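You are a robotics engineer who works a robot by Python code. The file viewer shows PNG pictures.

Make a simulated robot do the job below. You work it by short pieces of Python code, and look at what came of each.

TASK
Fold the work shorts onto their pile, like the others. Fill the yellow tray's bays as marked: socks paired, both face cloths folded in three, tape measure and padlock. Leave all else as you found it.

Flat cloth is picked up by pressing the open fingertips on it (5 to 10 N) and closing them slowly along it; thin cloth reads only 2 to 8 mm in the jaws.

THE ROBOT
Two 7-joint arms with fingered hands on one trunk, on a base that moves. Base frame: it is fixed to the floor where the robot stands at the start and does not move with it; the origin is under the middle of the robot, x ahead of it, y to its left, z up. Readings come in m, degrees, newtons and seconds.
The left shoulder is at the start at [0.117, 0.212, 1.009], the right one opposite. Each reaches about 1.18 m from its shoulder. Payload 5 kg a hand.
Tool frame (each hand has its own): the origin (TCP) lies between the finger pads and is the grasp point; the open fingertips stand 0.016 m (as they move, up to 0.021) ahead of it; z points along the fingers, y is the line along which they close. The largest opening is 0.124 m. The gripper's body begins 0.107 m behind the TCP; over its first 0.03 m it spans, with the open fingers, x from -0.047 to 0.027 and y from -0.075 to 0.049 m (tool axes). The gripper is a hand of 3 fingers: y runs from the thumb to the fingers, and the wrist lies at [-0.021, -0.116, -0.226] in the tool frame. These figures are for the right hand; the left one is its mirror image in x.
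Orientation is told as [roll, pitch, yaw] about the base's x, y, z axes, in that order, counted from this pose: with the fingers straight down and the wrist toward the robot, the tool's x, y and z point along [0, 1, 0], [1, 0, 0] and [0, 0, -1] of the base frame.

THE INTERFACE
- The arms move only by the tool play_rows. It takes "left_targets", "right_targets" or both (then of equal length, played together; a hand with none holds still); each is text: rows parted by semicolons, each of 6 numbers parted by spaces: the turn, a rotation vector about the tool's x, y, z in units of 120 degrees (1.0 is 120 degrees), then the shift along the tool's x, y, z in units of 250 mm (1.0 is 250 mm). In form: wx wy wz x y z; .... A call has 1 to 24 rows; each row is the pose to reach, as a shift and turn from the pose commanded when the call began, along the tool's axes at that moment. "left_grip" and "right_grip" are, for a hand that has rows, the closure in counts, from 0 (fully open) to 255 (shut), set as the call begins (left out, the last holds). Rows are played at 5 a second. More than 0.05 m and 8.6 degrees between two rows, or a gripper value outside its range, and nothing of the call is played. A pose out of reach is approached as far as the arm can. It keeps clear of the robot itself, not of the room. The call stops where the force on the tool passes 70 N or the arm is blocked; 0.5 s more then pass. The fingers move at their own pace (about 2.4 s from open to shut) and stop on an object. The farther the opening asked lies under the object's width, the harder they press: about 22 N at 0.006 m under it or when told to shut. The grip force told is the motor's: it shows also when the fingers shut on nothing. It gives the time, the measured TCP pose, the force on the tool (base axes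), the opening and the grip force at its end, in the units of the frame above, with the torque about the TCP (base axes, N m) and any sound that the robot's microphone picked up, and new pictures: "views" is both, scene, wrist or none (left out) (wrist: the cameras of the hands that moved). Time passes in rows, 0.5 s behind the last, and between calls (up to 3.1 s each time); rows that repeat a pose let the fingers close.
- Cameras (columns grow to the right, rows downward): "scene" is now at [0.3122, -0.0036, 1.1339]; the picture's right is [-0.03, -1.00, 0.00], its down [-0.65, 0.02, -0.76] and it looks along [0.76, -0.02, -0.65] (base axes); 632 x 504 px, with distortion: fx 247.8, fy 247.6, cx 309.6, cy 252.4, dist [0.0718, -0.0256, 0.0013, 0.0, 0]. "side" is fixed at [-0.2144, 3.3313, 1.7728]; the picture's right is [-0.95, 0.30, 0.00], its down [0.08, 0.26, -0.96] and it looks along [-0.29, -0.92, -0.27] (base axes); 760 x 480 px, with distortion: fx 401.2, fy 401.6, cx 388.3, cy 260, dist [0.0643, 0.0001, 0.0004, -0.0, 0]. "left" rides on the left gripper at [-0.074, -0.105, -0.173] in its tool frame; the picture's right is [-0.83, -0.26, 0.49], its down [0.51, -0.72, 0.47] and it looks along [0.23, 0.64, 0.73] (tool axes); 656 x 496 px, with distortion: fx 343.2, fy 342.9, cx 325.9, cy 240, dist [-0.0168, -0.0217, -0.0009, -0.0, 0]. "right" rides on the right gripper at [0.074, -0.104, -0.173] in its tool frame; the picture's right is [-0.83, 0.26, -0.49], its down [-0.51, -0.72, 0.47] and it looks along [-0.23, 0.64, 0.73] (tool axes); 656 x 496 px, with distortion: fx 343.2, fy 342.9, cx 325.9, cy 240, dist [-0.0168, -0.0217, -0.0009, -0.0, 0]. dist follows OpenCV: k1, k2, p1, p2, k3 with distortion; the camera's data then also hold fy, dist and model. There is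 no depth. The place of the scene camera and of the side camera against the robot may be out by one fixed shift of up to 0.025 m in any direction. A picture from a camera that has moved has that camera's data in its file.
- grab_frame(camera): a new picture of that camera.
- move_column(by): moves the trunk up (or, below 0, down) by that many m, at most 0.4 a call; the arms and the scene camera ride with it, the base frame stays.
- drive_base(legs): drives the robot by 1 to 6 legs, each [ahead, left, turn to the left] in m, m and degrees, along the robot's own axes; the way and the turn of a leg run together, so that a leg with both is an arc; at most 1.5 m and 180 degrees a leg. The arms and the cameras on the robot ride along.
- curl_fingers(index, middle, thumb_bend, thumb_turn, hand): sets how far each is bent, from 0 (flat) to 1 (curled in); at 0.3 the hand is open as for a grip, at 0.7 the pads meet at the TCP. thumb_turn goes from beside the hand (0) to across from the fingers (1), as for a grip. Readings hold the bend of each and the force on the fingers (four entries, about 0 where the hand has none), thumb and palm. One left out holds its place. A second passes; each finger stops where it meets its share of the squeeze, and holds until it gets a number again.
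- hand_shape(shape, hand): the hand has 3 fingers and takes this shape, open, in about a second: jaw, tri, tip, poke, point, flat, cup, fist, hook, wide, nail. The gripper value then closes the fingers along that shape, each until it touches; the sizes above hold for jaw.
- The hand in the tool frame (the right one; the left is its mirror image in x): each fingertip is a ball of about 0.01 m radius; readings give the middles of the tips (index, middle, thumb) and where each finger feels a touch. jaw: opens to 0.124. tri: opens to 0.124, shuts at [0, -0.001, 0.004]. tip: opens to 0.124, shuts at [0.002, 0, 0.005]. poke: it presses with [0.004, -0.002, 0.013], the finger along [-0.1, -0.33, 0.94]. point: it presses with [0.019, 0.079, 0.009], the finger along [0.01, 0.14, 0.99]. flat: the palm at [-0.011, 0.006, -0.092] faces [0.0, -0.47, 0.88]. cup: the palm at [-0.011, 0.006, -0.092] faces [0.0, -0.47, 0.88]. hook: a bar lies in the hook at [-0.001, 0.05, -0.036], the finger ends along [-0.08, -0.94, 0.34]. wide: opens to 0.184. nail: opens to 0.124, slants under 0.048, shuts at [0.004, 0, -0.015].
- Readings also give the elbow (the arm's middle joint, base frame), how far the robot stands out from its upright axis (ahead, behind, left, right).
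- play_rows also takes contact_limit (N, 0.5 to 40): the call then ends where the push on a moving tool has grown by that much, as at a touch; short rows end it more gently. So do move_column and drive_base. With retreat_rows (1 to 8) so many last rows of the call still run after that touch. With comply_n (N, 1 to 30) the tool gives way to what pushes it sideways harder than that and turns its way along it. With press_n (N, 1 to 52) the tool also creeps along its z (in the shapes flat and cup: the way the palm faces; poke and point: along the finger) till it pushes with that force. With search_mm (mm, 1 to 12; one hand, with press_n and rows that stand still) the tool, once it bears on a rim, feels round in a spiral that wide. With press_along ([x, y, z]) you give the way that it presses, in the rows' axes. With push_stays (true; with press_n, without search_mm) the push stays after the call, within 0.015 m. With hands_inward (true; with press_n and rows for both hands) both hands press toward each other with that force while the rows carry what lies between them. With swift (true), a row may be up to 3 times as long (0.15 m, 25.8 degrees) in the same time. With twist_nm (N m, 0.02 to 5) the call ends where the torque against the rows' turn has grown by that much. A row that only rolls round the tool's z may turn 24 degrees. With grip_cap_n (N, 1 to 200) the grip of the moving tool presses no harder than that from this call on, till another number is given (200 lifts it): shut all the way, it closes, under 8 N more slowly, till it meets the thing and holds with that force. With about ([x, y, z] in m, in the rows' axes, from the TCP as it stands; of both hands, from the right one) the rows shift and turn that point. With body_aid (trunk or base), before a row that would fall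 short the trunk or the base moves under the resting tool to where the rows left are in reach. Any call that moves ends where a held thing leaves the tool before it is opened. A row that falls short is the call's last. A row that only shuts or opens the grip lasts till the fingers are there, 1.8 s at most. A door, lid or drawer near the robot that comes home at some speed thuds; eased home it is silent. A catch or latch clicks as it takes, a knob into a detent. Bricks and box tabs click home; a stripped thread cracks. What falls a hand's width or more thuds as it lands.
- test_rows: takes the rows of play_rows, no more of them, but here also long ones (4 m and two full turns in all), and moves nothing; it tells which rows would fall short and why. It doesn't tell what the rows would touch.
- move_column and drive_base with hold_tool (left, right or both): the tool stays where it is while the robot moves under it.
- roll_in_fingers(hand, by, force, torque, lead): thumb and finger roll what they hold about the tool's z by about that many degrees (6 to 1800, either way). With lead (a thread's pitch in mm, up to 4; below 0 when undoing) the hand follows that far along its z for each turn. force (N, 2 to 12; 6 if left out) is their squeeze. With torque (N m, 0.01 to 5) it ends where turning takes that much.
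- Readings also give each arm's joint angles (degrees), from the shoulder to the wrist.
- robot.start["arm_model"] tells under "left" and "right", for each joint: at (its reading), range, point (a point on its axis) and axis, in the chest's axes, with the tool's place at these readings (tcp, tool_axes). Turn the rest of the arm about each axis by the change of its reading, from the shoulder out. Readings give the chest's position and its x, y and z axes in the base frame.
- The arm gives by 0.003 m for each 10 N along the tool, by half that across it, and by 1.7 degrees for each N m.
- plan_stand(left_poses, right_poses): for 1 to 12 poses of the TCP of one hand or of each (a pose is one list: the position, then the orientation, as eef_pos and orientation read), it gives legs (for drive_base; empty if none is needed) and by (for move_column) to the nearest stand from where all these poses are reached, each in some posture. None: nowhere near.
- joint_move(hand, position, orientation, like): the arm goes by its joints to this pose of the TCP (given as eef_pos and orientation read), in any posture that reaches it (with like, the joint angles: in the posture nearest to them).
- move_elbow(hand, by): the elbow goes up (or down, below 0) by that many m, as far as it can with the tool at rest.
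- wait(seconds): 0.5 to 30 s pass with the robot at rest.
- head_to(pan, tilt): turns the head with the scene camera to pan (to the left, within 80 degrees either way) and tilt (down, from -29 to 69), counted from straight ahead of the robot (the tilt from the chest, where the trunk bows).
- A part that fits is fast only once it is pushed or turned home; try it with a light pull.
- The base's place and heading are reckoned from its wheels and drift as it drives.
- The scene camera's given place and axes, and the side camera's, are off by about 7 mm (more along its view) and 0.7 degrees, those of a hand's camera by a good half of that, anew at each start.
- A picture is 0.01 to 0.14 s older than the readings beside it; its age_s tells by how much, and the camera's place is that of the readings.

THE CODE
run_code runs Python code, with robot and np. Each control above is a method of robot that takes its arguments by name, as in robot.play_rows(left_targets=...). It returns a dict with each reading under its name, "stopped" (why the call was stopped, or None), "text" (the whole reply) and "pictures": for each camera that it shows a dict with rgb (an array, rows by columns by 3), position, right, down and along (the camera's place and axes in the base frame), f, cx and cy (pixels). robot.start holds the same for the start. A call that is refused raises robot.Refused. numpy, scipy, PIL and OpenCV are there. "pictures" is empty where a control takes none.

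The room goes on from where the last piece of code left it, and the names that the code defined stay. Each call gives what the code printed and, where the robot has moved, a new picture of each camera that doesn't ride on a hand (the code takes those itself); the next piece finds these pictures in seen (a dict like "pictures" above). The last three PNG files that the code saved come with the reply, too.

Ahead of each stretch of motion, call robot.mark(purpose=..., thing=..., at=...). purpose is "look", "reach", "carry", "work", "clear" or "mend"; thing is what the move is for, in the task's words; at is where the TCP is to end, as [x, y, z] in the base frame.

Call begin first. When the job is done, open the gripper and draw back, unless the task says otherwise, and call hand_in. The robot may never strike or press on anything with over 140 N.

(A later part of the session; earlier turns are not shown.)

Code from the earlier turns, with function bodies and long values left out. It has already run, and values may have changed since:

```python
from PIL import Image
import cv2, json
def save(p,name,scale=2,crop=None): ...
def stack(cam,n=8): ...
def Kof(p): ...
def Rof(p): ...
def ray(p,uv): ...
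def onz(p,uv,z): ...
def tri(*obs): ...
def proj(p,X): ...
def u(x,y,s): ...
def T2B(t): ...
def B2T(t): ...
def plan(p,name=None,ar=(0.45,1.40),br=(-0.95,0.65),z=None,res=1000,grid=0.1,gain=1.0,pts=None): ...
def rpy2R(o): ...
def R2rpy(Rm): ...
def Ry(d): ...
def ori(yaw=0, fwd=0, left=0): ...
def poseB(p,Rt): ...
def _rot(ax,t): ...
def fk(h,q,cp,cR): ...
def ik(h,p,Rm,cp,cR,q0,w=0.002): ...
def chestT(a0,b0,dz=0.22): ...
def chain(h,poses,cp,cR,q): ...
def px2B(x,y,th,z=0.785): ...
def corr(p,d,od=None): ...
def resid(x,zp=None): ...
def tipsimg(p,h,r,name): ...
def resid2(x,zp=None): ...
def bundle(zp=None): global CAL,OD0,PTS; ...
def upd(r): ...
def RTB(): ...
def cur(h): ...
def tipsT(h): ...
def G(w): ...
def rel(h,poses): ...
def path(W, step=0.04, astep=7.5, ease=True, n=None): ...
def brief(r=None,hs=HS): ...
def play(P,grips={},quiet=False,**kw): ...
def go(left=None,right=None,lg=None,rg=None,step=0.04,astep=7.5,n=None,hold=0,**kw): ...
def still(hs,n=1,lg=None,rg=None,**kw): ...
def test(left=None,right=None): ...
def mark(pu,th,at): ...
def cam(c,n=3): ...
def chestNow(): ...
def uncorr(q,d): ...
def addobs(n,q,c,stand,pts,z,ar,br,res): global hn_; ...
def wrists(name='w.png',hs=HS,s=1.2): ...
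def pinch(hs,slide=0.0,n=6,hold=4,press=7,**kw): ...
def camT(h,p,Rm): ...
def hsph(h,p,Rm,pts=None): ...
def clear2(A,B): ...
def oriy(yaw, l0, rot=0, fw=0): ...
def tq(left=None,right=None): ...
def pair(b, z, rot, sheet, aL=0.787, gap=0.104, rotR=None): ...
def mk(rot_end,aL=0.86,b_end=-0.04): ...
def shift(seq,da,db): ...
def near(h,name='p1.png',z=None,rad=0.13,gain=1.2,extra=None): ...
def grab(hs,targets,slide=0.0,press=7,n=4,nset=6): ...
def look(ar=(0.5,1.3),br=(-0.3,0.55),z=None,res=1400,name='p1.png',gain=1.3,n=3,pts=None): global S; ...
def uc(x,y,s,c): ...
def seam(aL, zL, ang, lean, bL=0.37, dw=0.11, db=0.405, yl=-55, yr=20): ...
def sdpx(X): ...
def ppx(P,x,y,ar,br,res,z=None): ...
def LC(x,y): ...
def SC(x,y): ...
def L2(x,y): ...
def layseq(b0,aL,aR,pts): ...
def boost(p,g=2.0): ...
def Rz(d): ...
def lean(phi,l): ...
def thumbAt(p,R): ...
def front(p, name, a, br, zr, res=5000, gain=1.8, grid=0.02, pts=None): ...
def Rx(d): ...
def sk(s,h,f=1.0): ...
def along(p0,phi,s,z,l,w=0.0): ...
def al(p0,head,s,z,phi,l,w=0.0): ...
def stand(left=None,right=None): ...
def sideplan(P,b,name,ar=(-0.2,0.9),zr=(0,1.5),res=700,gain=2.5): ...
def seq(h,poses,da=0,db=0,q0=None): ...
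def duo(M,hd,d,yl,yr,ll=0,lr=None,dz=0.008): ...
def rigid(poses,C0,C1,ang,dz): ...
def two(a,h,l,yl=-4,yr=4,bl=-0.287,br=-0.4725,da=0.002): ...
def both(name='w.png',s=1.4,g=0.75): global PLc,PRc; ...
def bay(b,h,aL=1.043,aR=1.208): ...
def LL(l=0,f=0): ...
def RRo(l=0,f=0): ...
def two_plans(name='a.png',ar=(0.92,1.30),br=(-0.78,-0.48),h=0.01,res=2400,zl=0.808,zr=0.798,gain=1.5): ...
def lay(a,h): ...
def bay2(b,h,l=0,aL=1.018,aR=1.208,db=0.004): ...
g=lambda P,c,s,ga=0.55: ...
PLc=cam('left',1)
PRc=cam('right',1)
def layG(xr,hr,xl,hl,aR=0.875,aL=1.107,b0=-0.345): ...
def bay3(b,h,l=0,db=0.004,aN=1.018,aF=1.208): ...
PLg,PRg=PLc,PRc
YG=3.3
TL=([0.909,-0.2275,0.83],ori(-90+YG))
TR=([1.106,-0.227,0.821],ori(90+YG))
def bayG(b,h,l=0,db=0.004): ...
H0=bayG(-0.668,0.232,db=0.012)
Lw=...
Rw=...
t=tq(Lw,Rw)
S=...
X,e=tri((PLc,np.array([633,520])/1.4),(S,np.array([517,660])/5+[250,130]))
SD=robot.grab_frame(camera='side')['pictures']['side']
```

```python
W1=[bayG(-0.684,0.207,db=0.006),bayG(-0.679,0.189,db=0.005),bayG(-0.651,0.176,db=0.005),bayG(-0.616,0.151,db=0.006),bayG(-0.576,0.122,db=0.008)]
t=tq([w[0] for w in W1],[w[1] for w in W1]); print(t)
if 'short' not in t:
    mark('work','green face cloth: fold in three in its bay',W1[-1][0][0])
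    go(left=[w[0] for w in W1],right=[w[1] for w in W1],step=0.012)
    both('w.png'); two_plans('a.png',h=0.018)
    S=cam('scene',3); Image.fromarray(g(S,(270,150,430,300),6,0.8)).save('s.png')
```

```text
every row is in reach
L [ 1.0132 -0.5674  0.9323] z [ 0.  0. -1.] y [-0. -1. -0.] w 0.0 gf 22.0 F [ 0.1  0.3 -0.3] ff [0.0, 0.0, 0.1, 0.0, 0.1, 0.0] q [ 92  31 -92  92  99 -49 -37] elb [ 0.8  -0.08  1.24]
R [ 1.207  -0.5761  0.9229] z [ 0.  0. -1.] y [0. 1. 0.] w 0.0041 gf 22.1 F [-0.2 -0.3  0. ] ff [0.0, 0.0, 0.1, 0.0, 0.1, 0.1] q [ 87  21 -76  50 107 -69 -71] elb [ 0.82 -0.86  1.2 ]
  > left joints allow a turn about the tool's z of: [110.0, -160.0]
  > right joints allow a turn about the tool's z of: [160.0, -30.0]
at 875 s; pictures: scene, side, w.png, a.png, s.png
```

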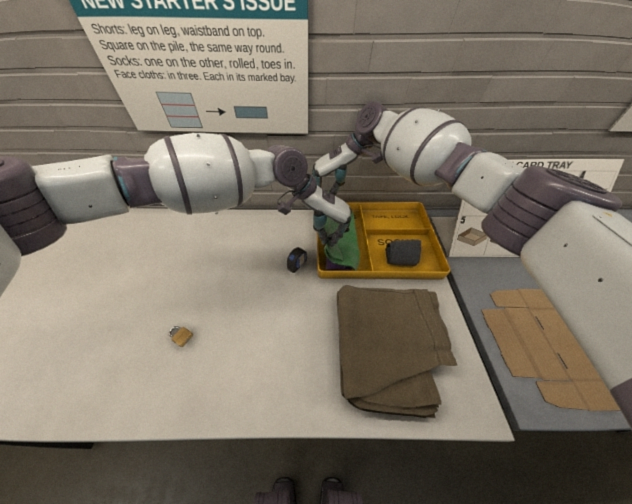

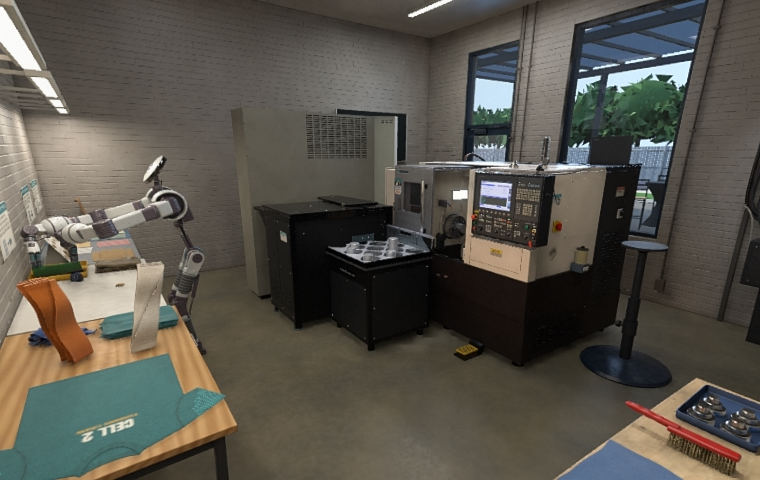

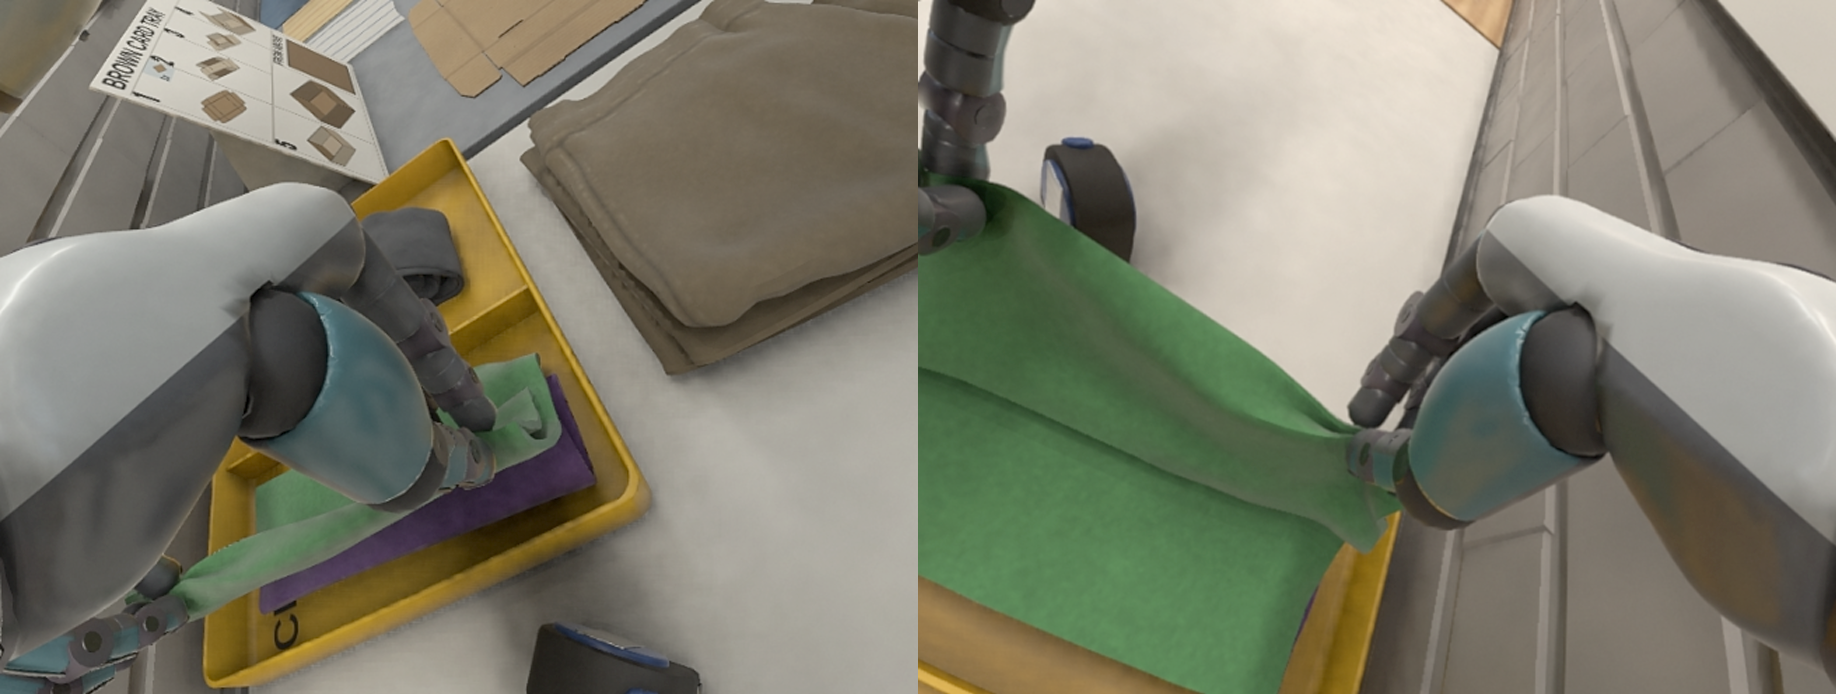

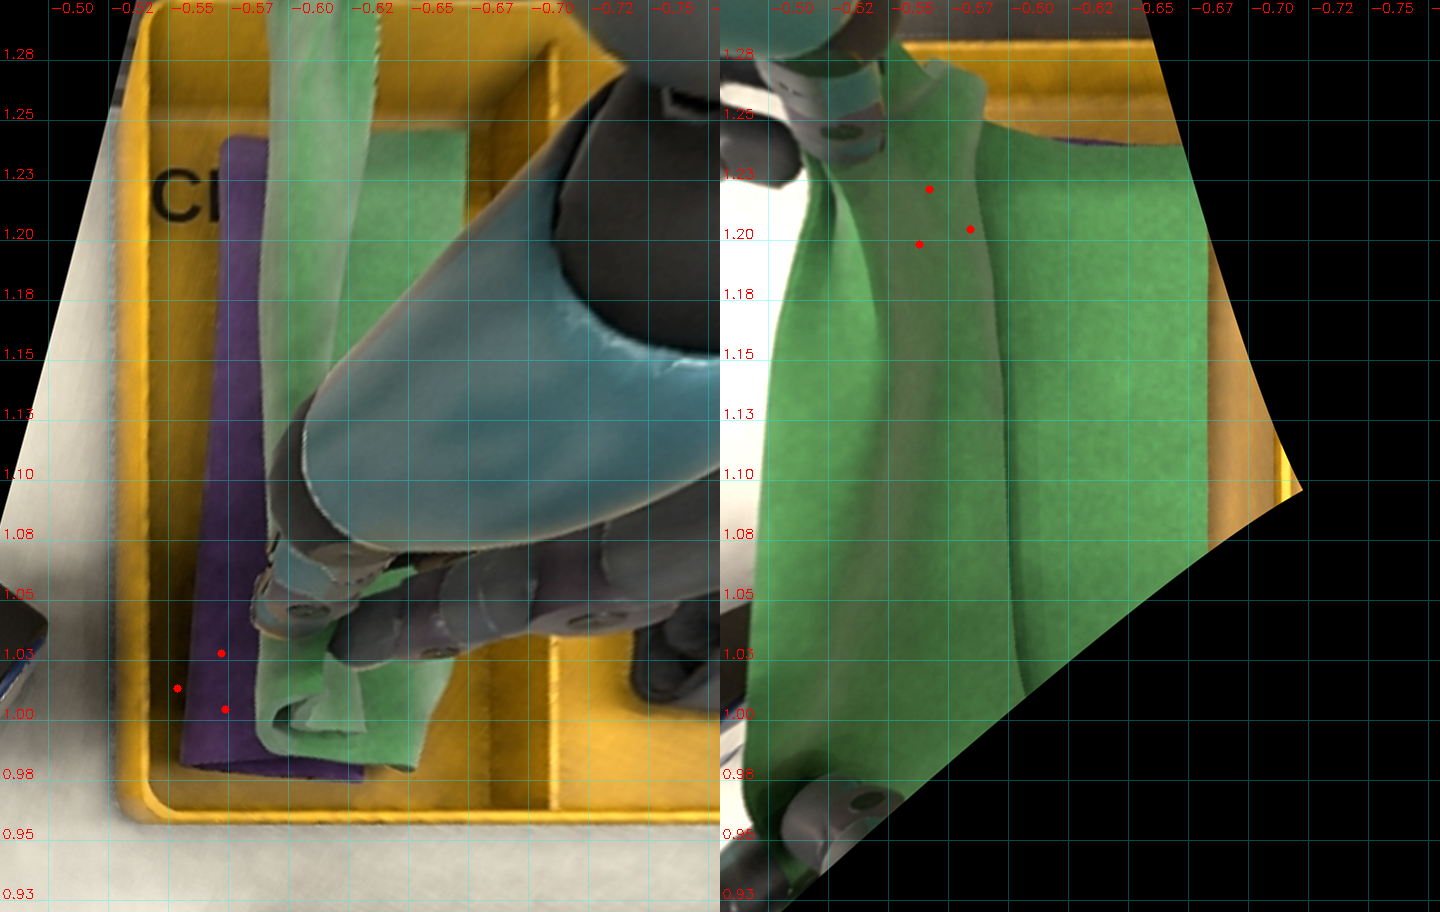

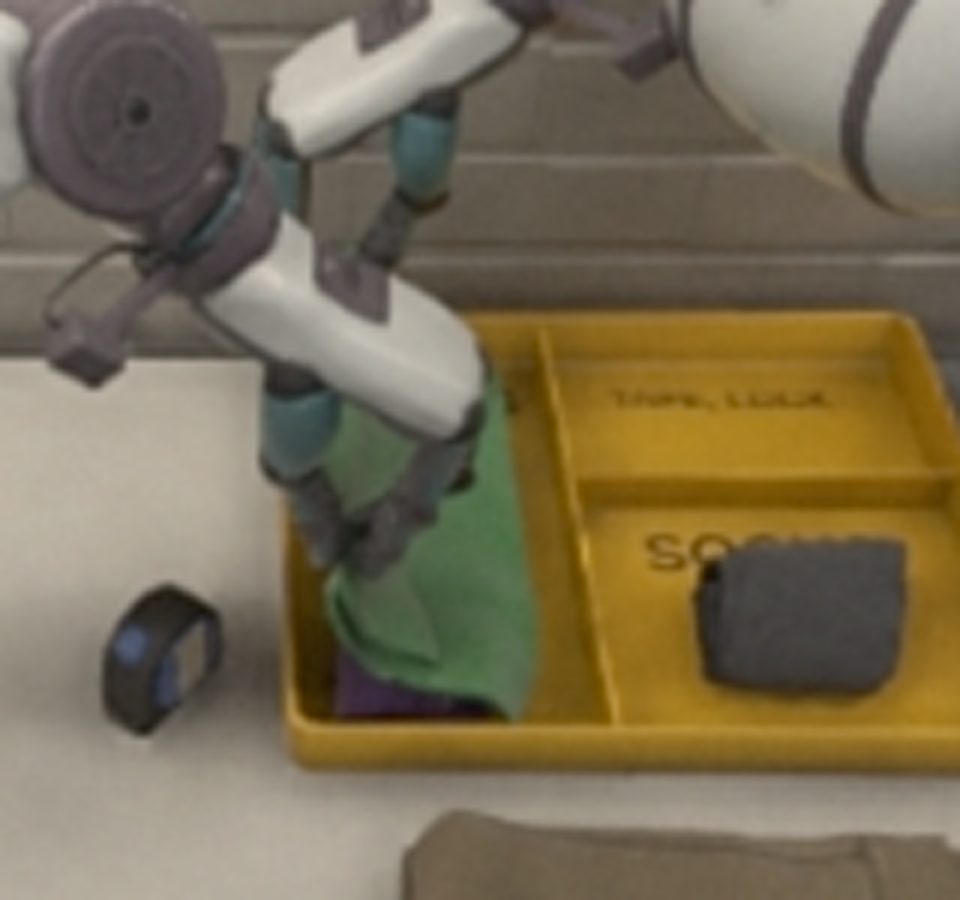

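```python
W2=[bayG(-0.572,0.104,13,0.011),bayG(-0.579,0.097,16,0.011),bayG(-0.605,0.095,19,0.012),bayG(-0.630,0.085,21,0.013),bayG(-0.649,0.071,22,0.014)]
t=tq([w[0] for w in W2],[w[1] for w in W2]); print(t)
if 'short' not in t:
    mark('work','green face cloth: fold in three in its bay',W2[-1][0][0])
    go(left=[w[0] for w in W2],right=[w[1] for w in W2],step=0.009,astep=4)
    both('w.png'); two_plans('a.png',h=0.022)
    S=cam('scene',3); Image.fromarray(g(S,(270,150,430,300),6,0.8)).save('s.png')
```

```text
every row is in reach
L [ 1.0131 -0.6355  0.8819] z [-0.    0.37 -0.93] y [ 0.01 -0.93 -0.37] w 0.0 gf 21.9 F [0.6 0.  0. ] ff [0.0, 0.0, 0.0, 0.0, 0.0, 0.0] q [  97   13 -102   80   89  -60  -22] elb [ 0.85 -0.23  1.26]
R [ 1.207  -0.6489  0.8723] z [ 0.    0.38 -0.93] y [0.   0.93 0.38] w 0.0031 gf 22.0 F [-0.6  0.2  0.1] ff [0.1, 0.1, 0.1, 0.0, 0.0, 0.0] q [ 79  22 -61  33 122 -77 -96] elb [ 0.8  -0.87  1.14]
  > left joints allow a turn about the tool's z of: [90.0, -140.0]
  > right joints allow a turn about the tool's z of: [60.0, -10.0]
at 879 s; pictures: scene, side, w.png, a.png, s.png
```

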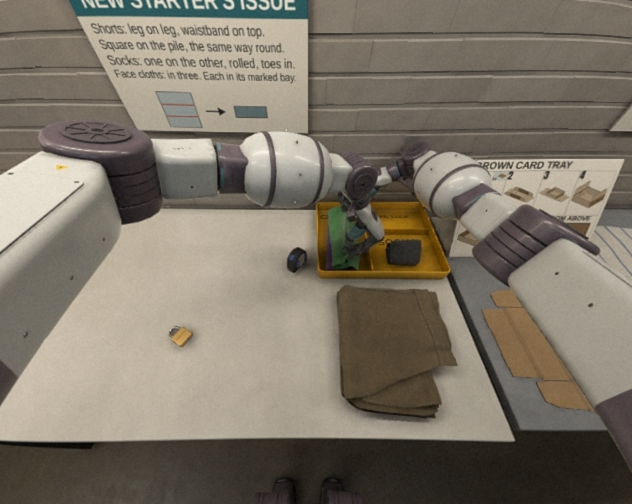

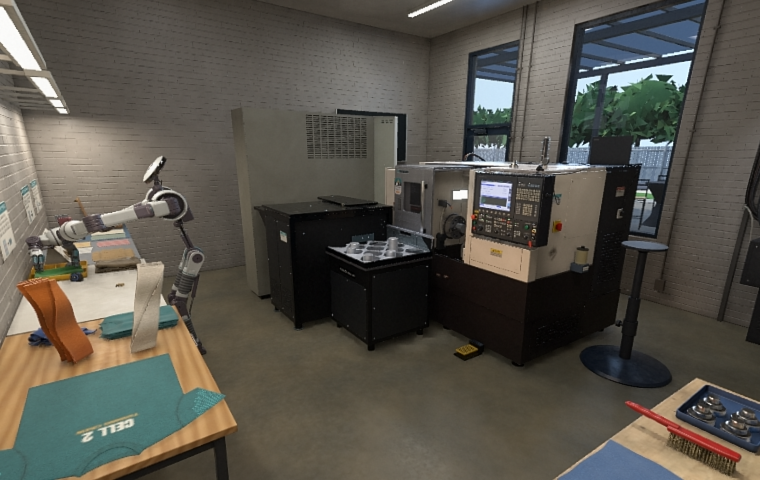

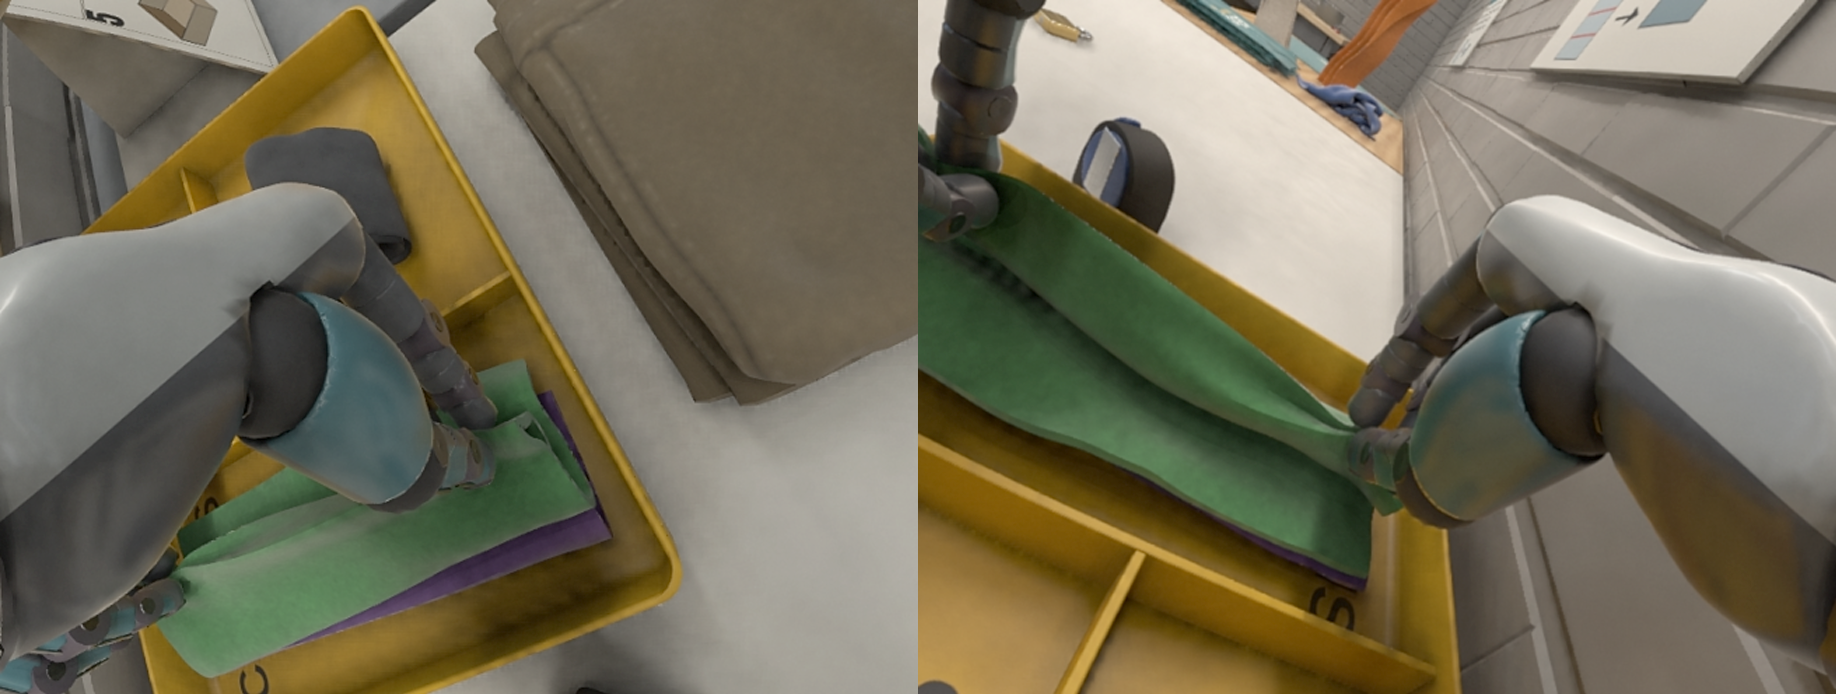

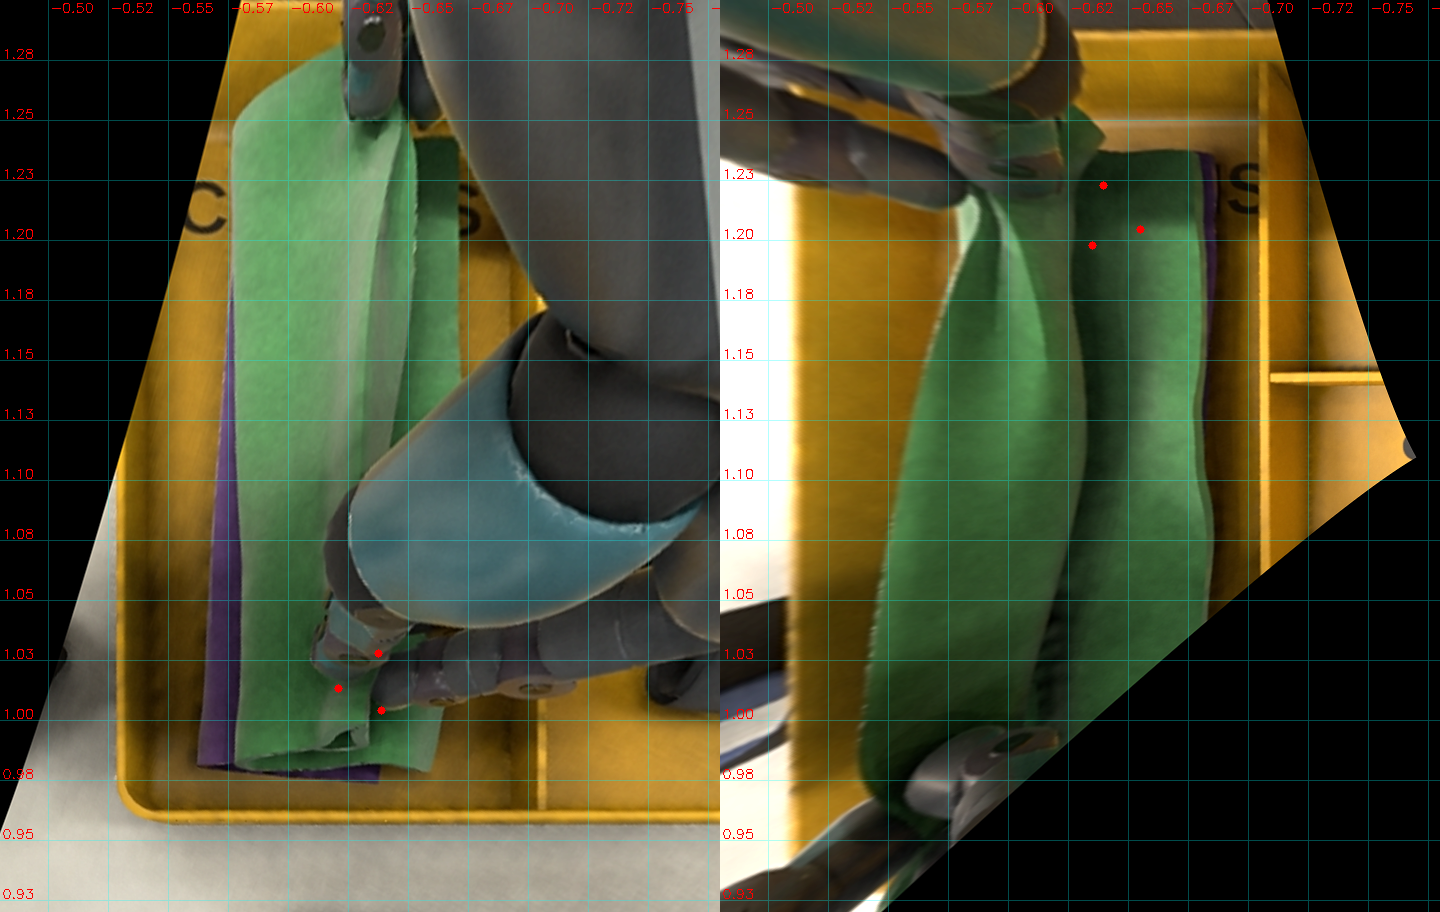

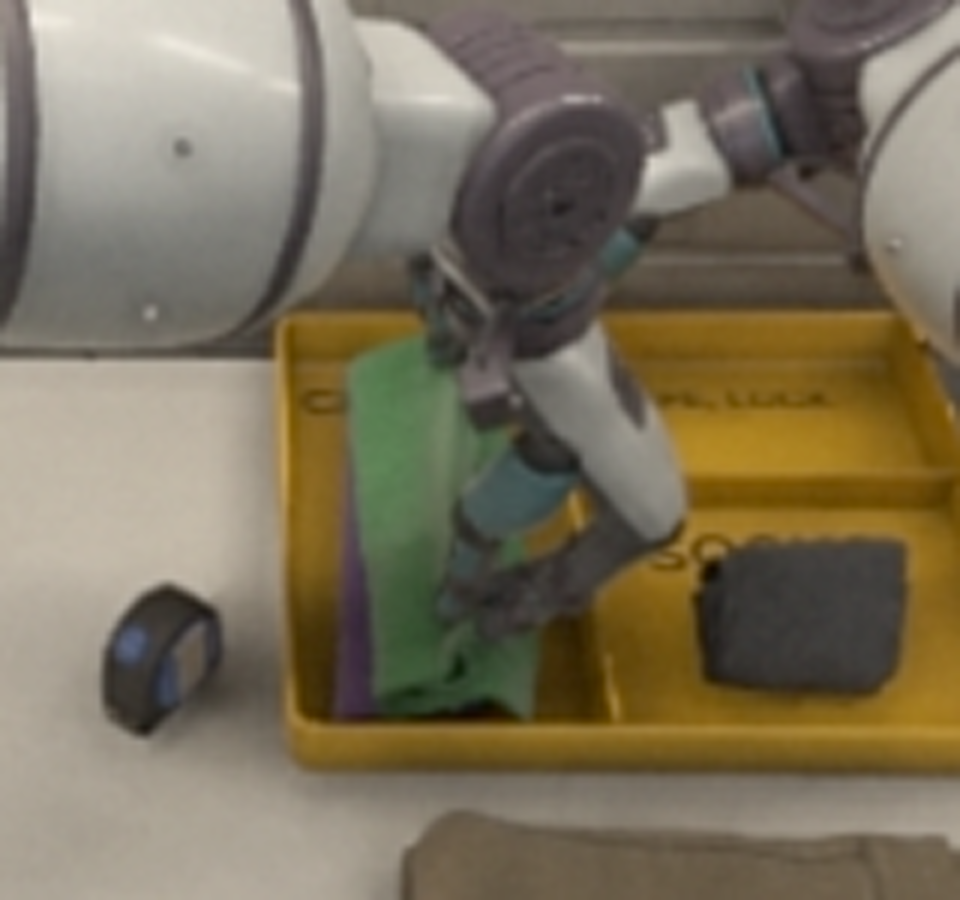

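```python
def bayH(b,h,l,db,dh=0.0):
    L,R=bayG(b,h,l,db); L[0][2]+=dh; return L,R
W3=[bayH(-0.658,0.062,23,0.016,0.001),bayH(-0.664,0.054,24,0.018,0.003)]
W4=[bayH(-0.679,0.063,23,0.016,0.003),bayH(-0.692,0.088,18,0.014,0.002),bayH(-0.695,0.125,8,0.012)]
t=tq([w[0] for w in W3+W4],[w[1] for w in W3+W4]); print(t)
if 'short' not in t:
    go(left=[w[0] for w in W3],right=[w[1] for w in W3],step=0.007,astep=4)
    both('w.png'); two_plans('a.png',h=0.025)
    S=cam('scene',3); Image.fromarray(g(S,(270,150,430,300),6,0.8)).save('s.png')
```

```text
every row is in reach
L [ 1.013  -0.6465  0.868 ] z [-0.    0.41 -0.91] y [-0.01 -0.91 -0.41] w 0.0 gf 22.2 F [ 0.6 -0.2  0.1] ff [0.1, 0.1, 0.1, 0.0, 0.1, 0.0] q [  96   10 -103   78   89  -62  -23] elb [ 0.86 -0.25  1.25]
R [ 1.2072 -0.6633  0.8551] z [-0.    0.4  -0.92] y [-0.    0.92  0.4 ] w 0.0031 gf 22.0 F [-0.9 -0.   0.1] ff [0.0, 0.0, 0.0, 0.1, 0.1, 0.0] q [  79   19  -60   25  123  -81 -102] elb [ 0.81 -0.85  1.14]
  > left joints allow a turn about the tool's z of: [80.0, -130.0]
  > right joints allow a turn about the tool's z of: [60.0, 0.0]
at 881 s; pictures: scene, side, w.png, a.png, s.png
```

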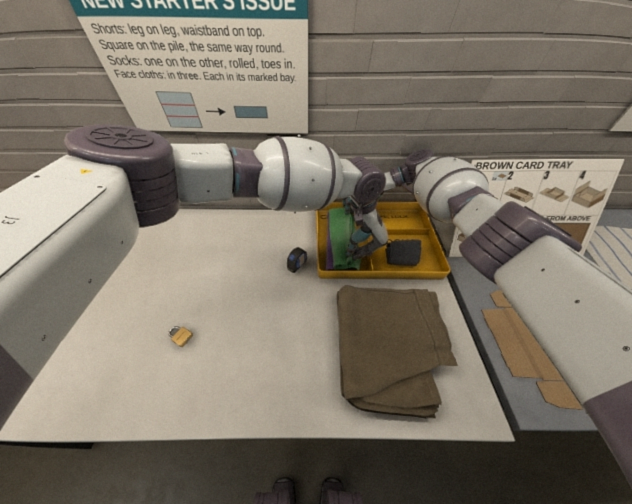

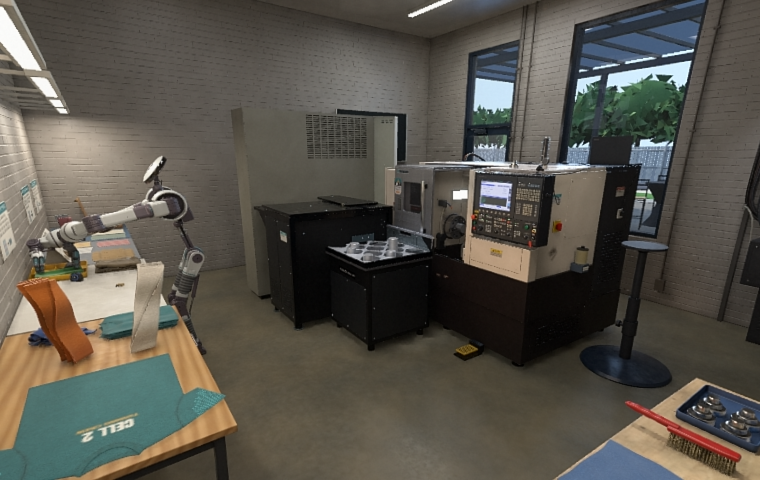

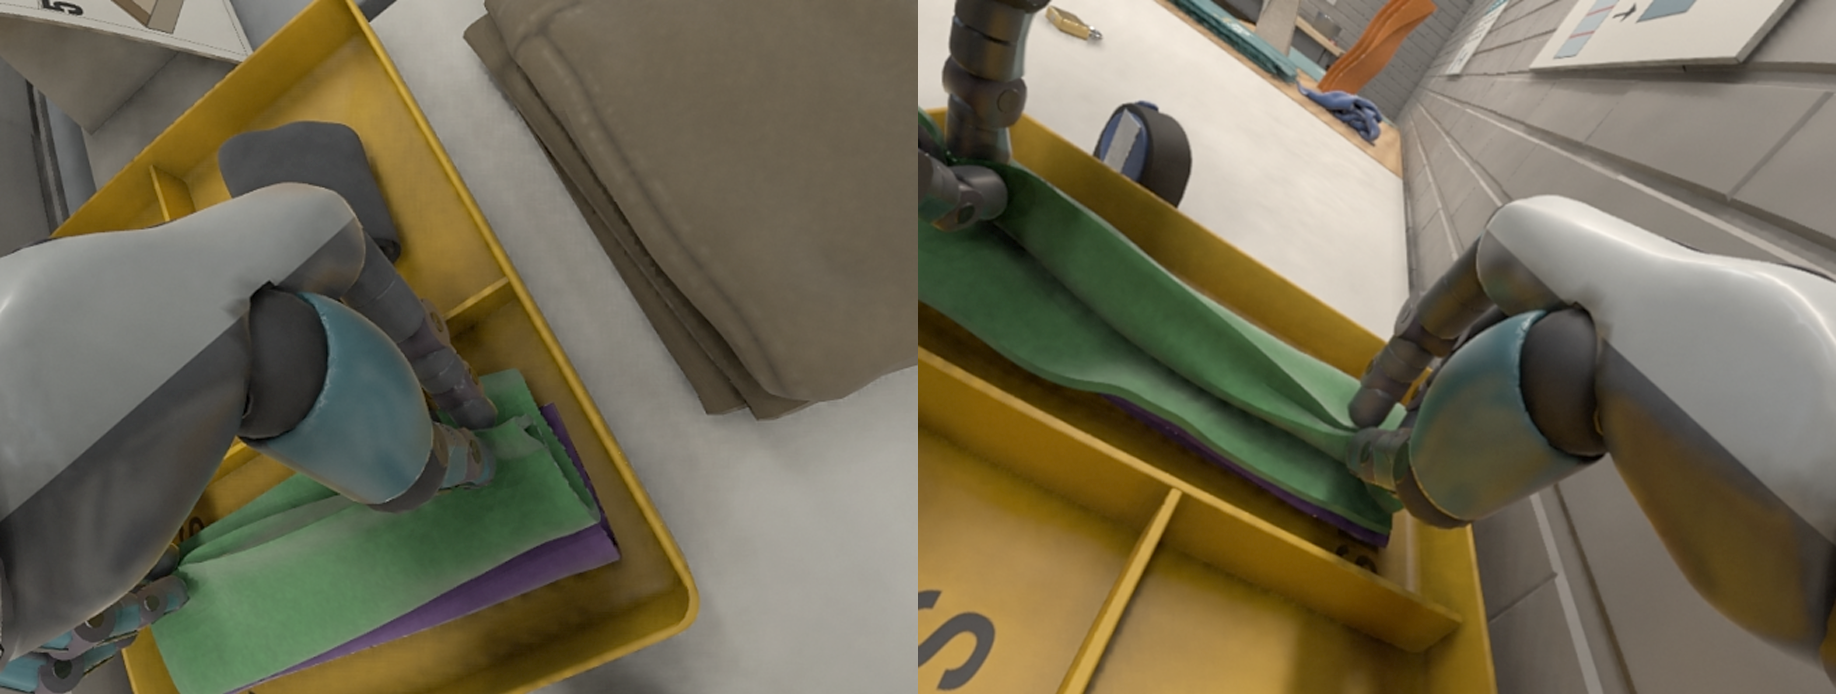

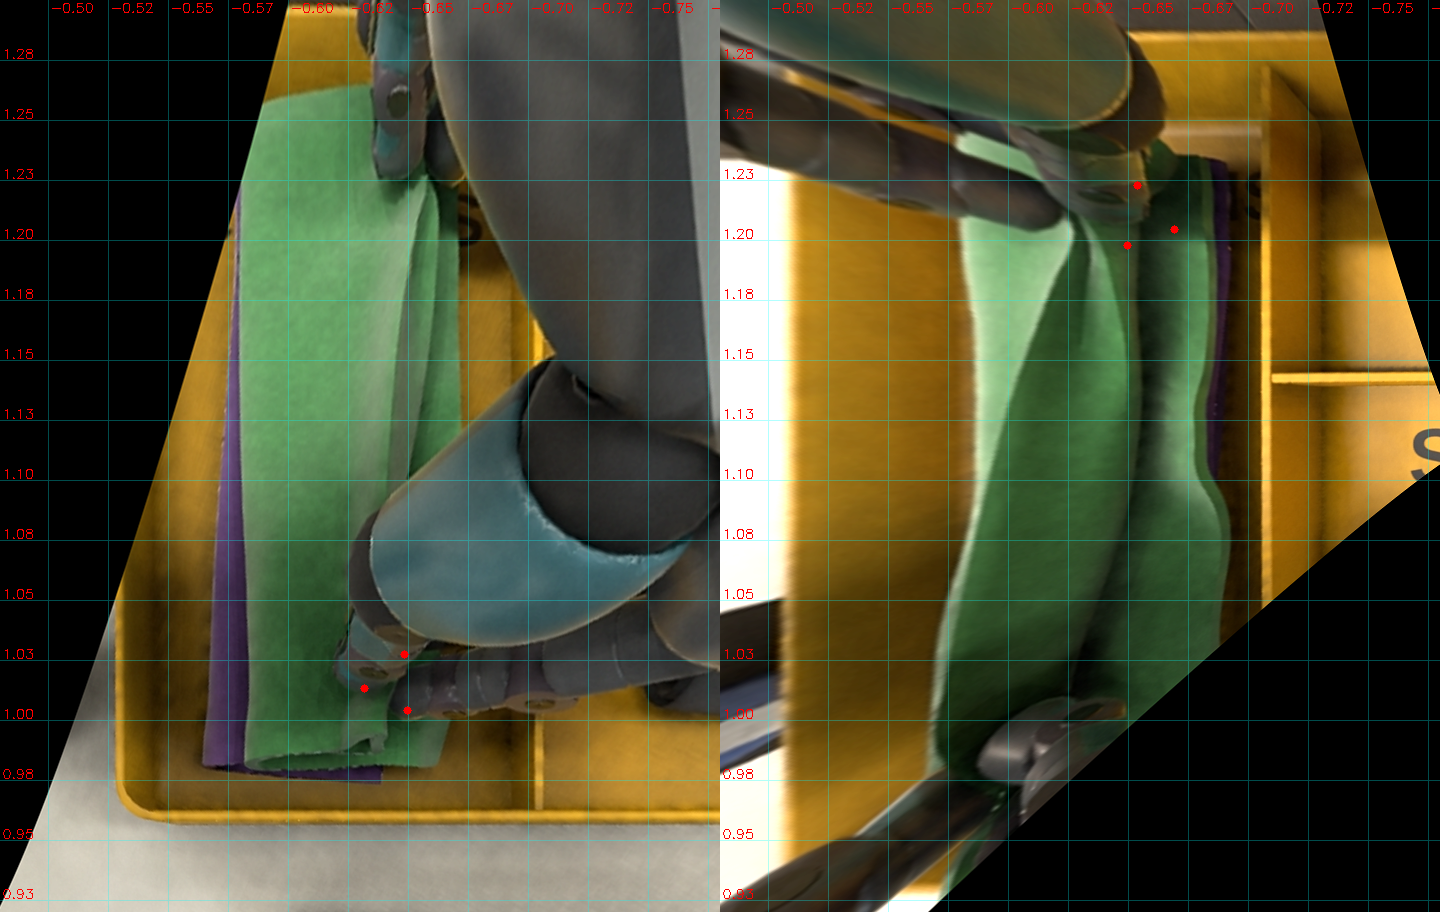

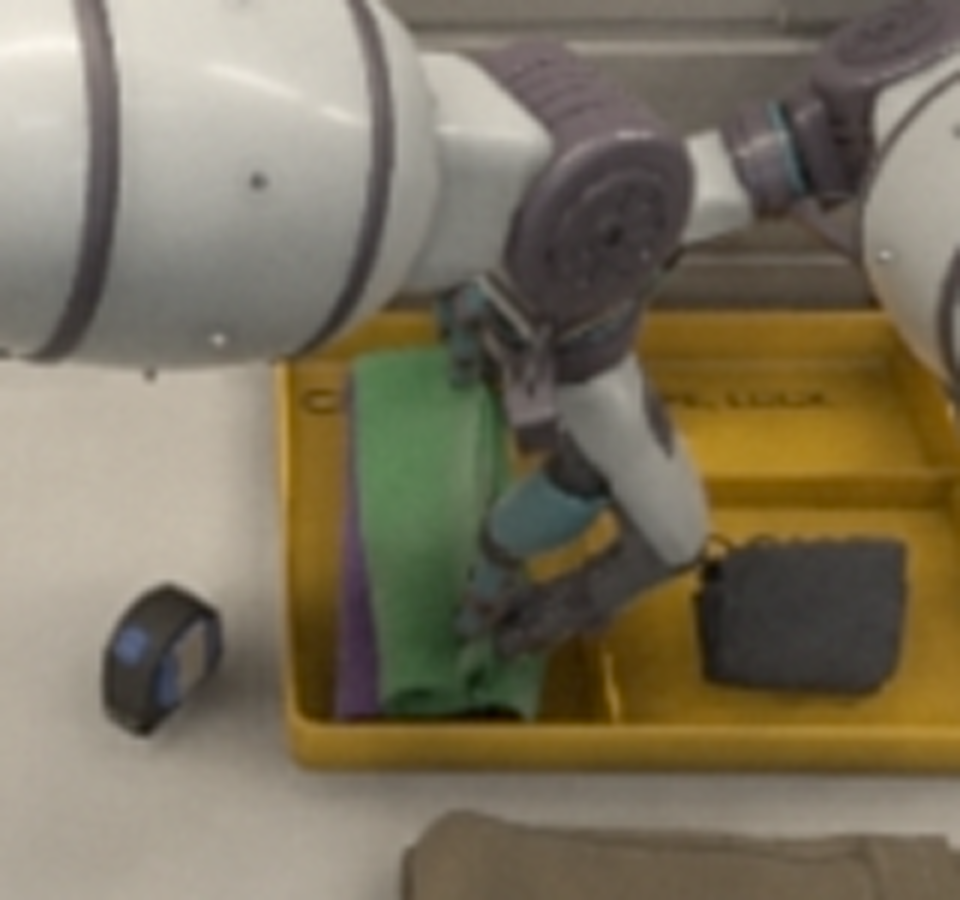

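```python
mark('clear','green face cloth',W4[-1][0][0])
Lr,Rr=bayH(-0.668,0.054,24,0.015,0.002)
go(left=[Lr],right=[Rr],lg=G(0.022),rg=G(0.024),n=4,quiet=True)
go(left=[w[0] for w in W4],right=[w[1] for w in W4],step=0.009,astep=4)
both('w.png'); two_plans('a.png',h=0.025)
S=cam('scene',3); Image.fromarray(g(S,(270,150,430,300),6,0.8)).save('s.png')
```

```text
L [ 1.0125 -0.6834  0.9356] z [ 0.    0.14 -0.99] y [-0.   -0.99 -0.14] w 0.0231 gf 0.0 F [-0.2  0.1  0. ] ff [0.0, 0.0, 0.0, 0.0, 0.1, 0.0] q [ 95  15 -95  84  93 -54 -25] elb [ 0.85 -0.2   1.25]
R [ 1.206  -0.696   0.9255] z [ 0.    0.14 -0.99] y [0.01 0.99 0.14] w 0.0228 gf 0.0 F [-0.1 -0.2 -0.2] ff [0.1, 0.1, 0.0, 0.1, 0.0, 0.0] q [ 84  29 -69  46 114 -75 -84] elb [ 0.79 -0.92  1.19]
  > left joints allow a turn about the tool's z of: [100.0, -130.0]
  > right joints allow a turn about the tool's z of: [150.0, -30.0]
at 885 s; pictures: scene, side, w.png, a.png, s.png
```

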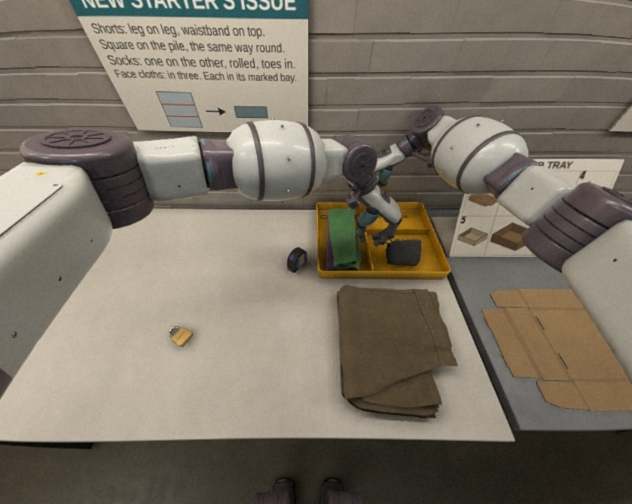

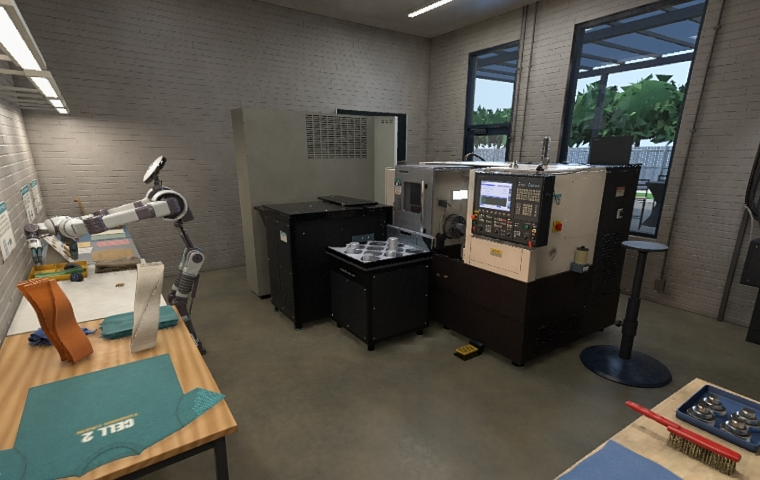

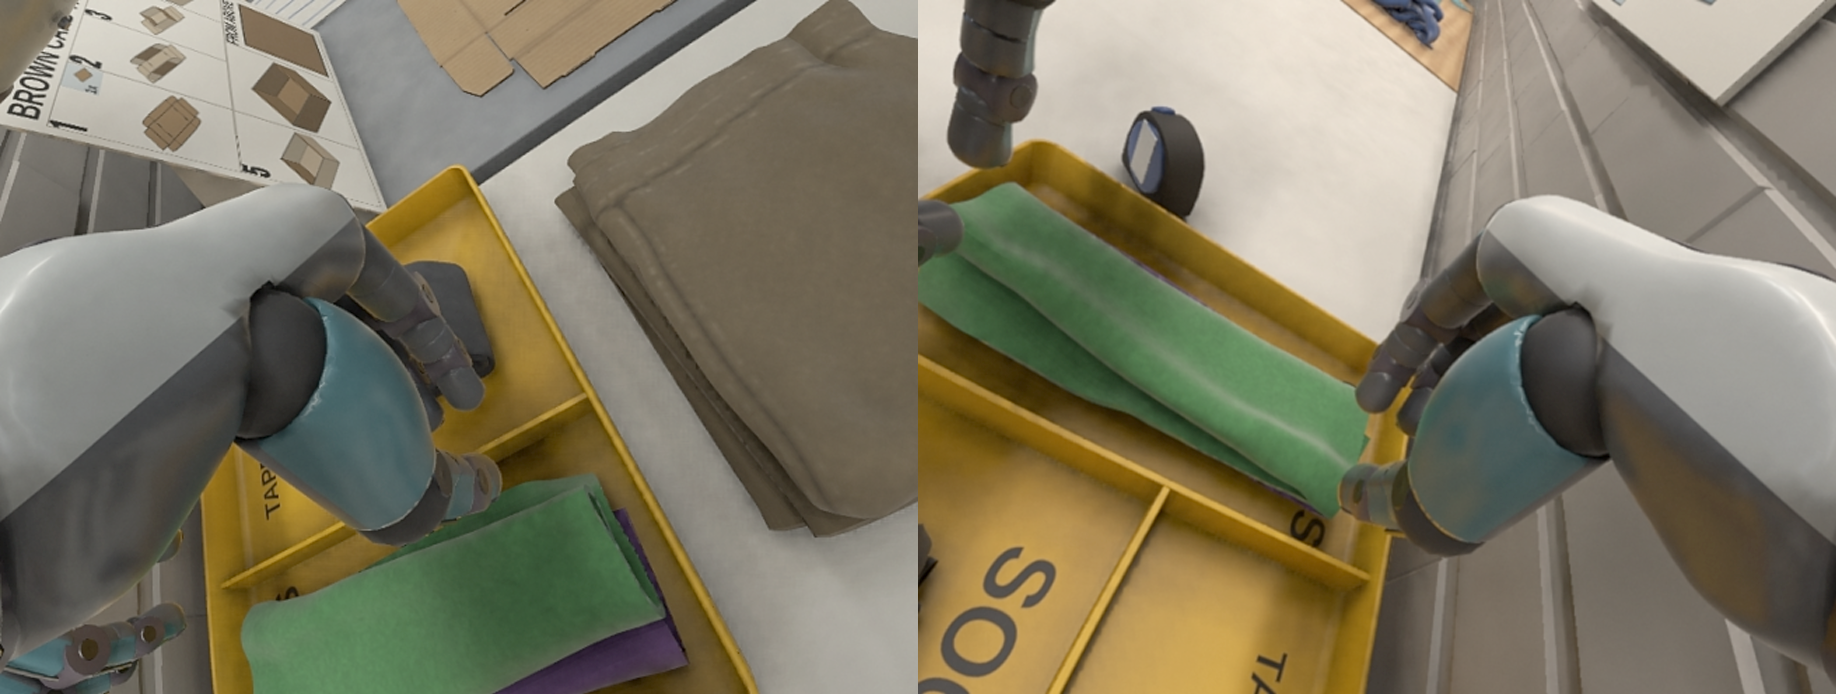

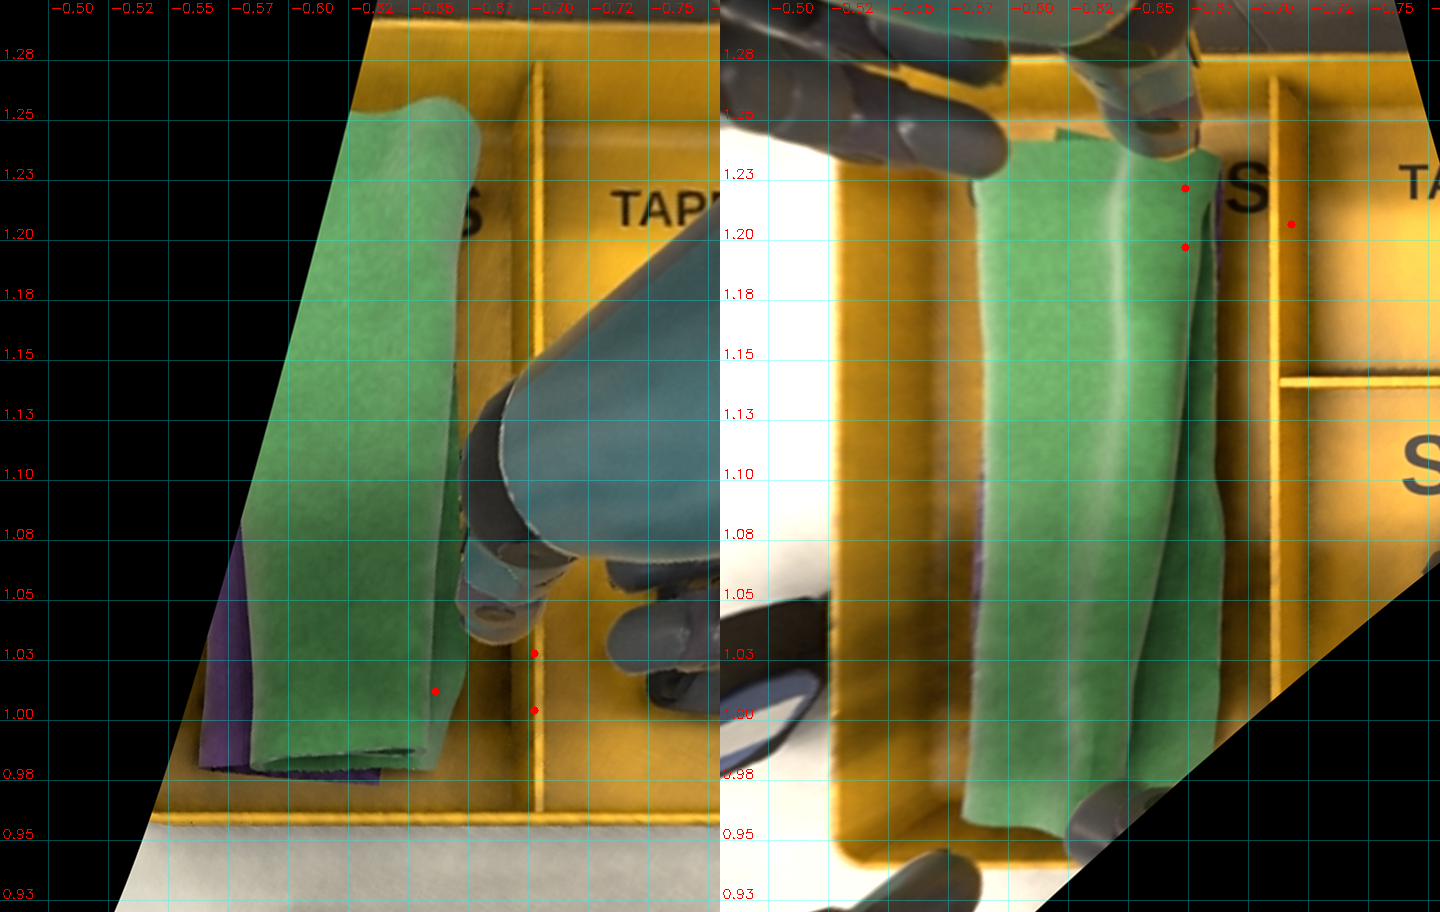

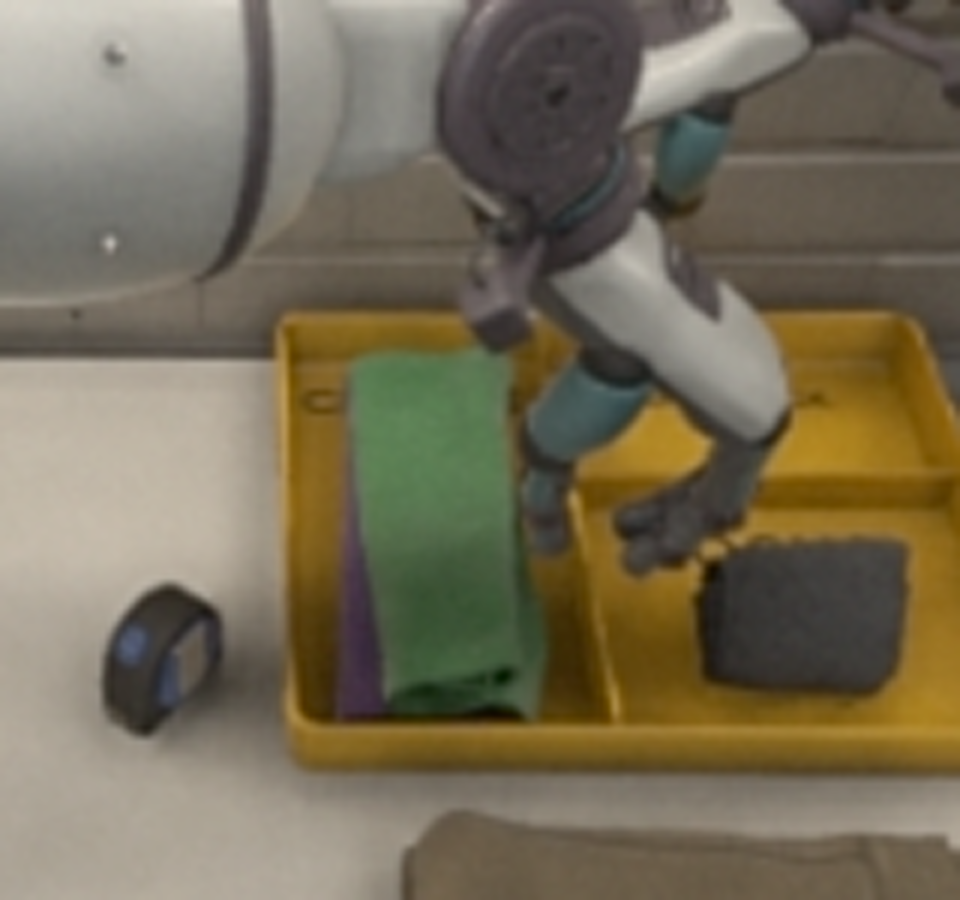

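```python
Image.fromarray(g(S,(430,140,632,290),6,0.8)).save('s.png')
Image.fromarray(np.hstack([g(PRc,(120,60,230,170),7,0.6),g(PLg,(300,0,410,110),7,0.6)])).save('a.png')
Image.fromarray(np.hstack([g(PRg,(0,340,160,496),6,0.7),g(S,(165,320,197,351),30,0.8)[:930].repeat(1,0)[:936] if False else cv2.resize(g(S,(165,320,197,351),30,0.8),(960,936))])).save('b.png')
PLh,PRh,Sh=PLc,PRc,S
```

```text
at 885 s; pictures: s.png, a.png, b.png
```

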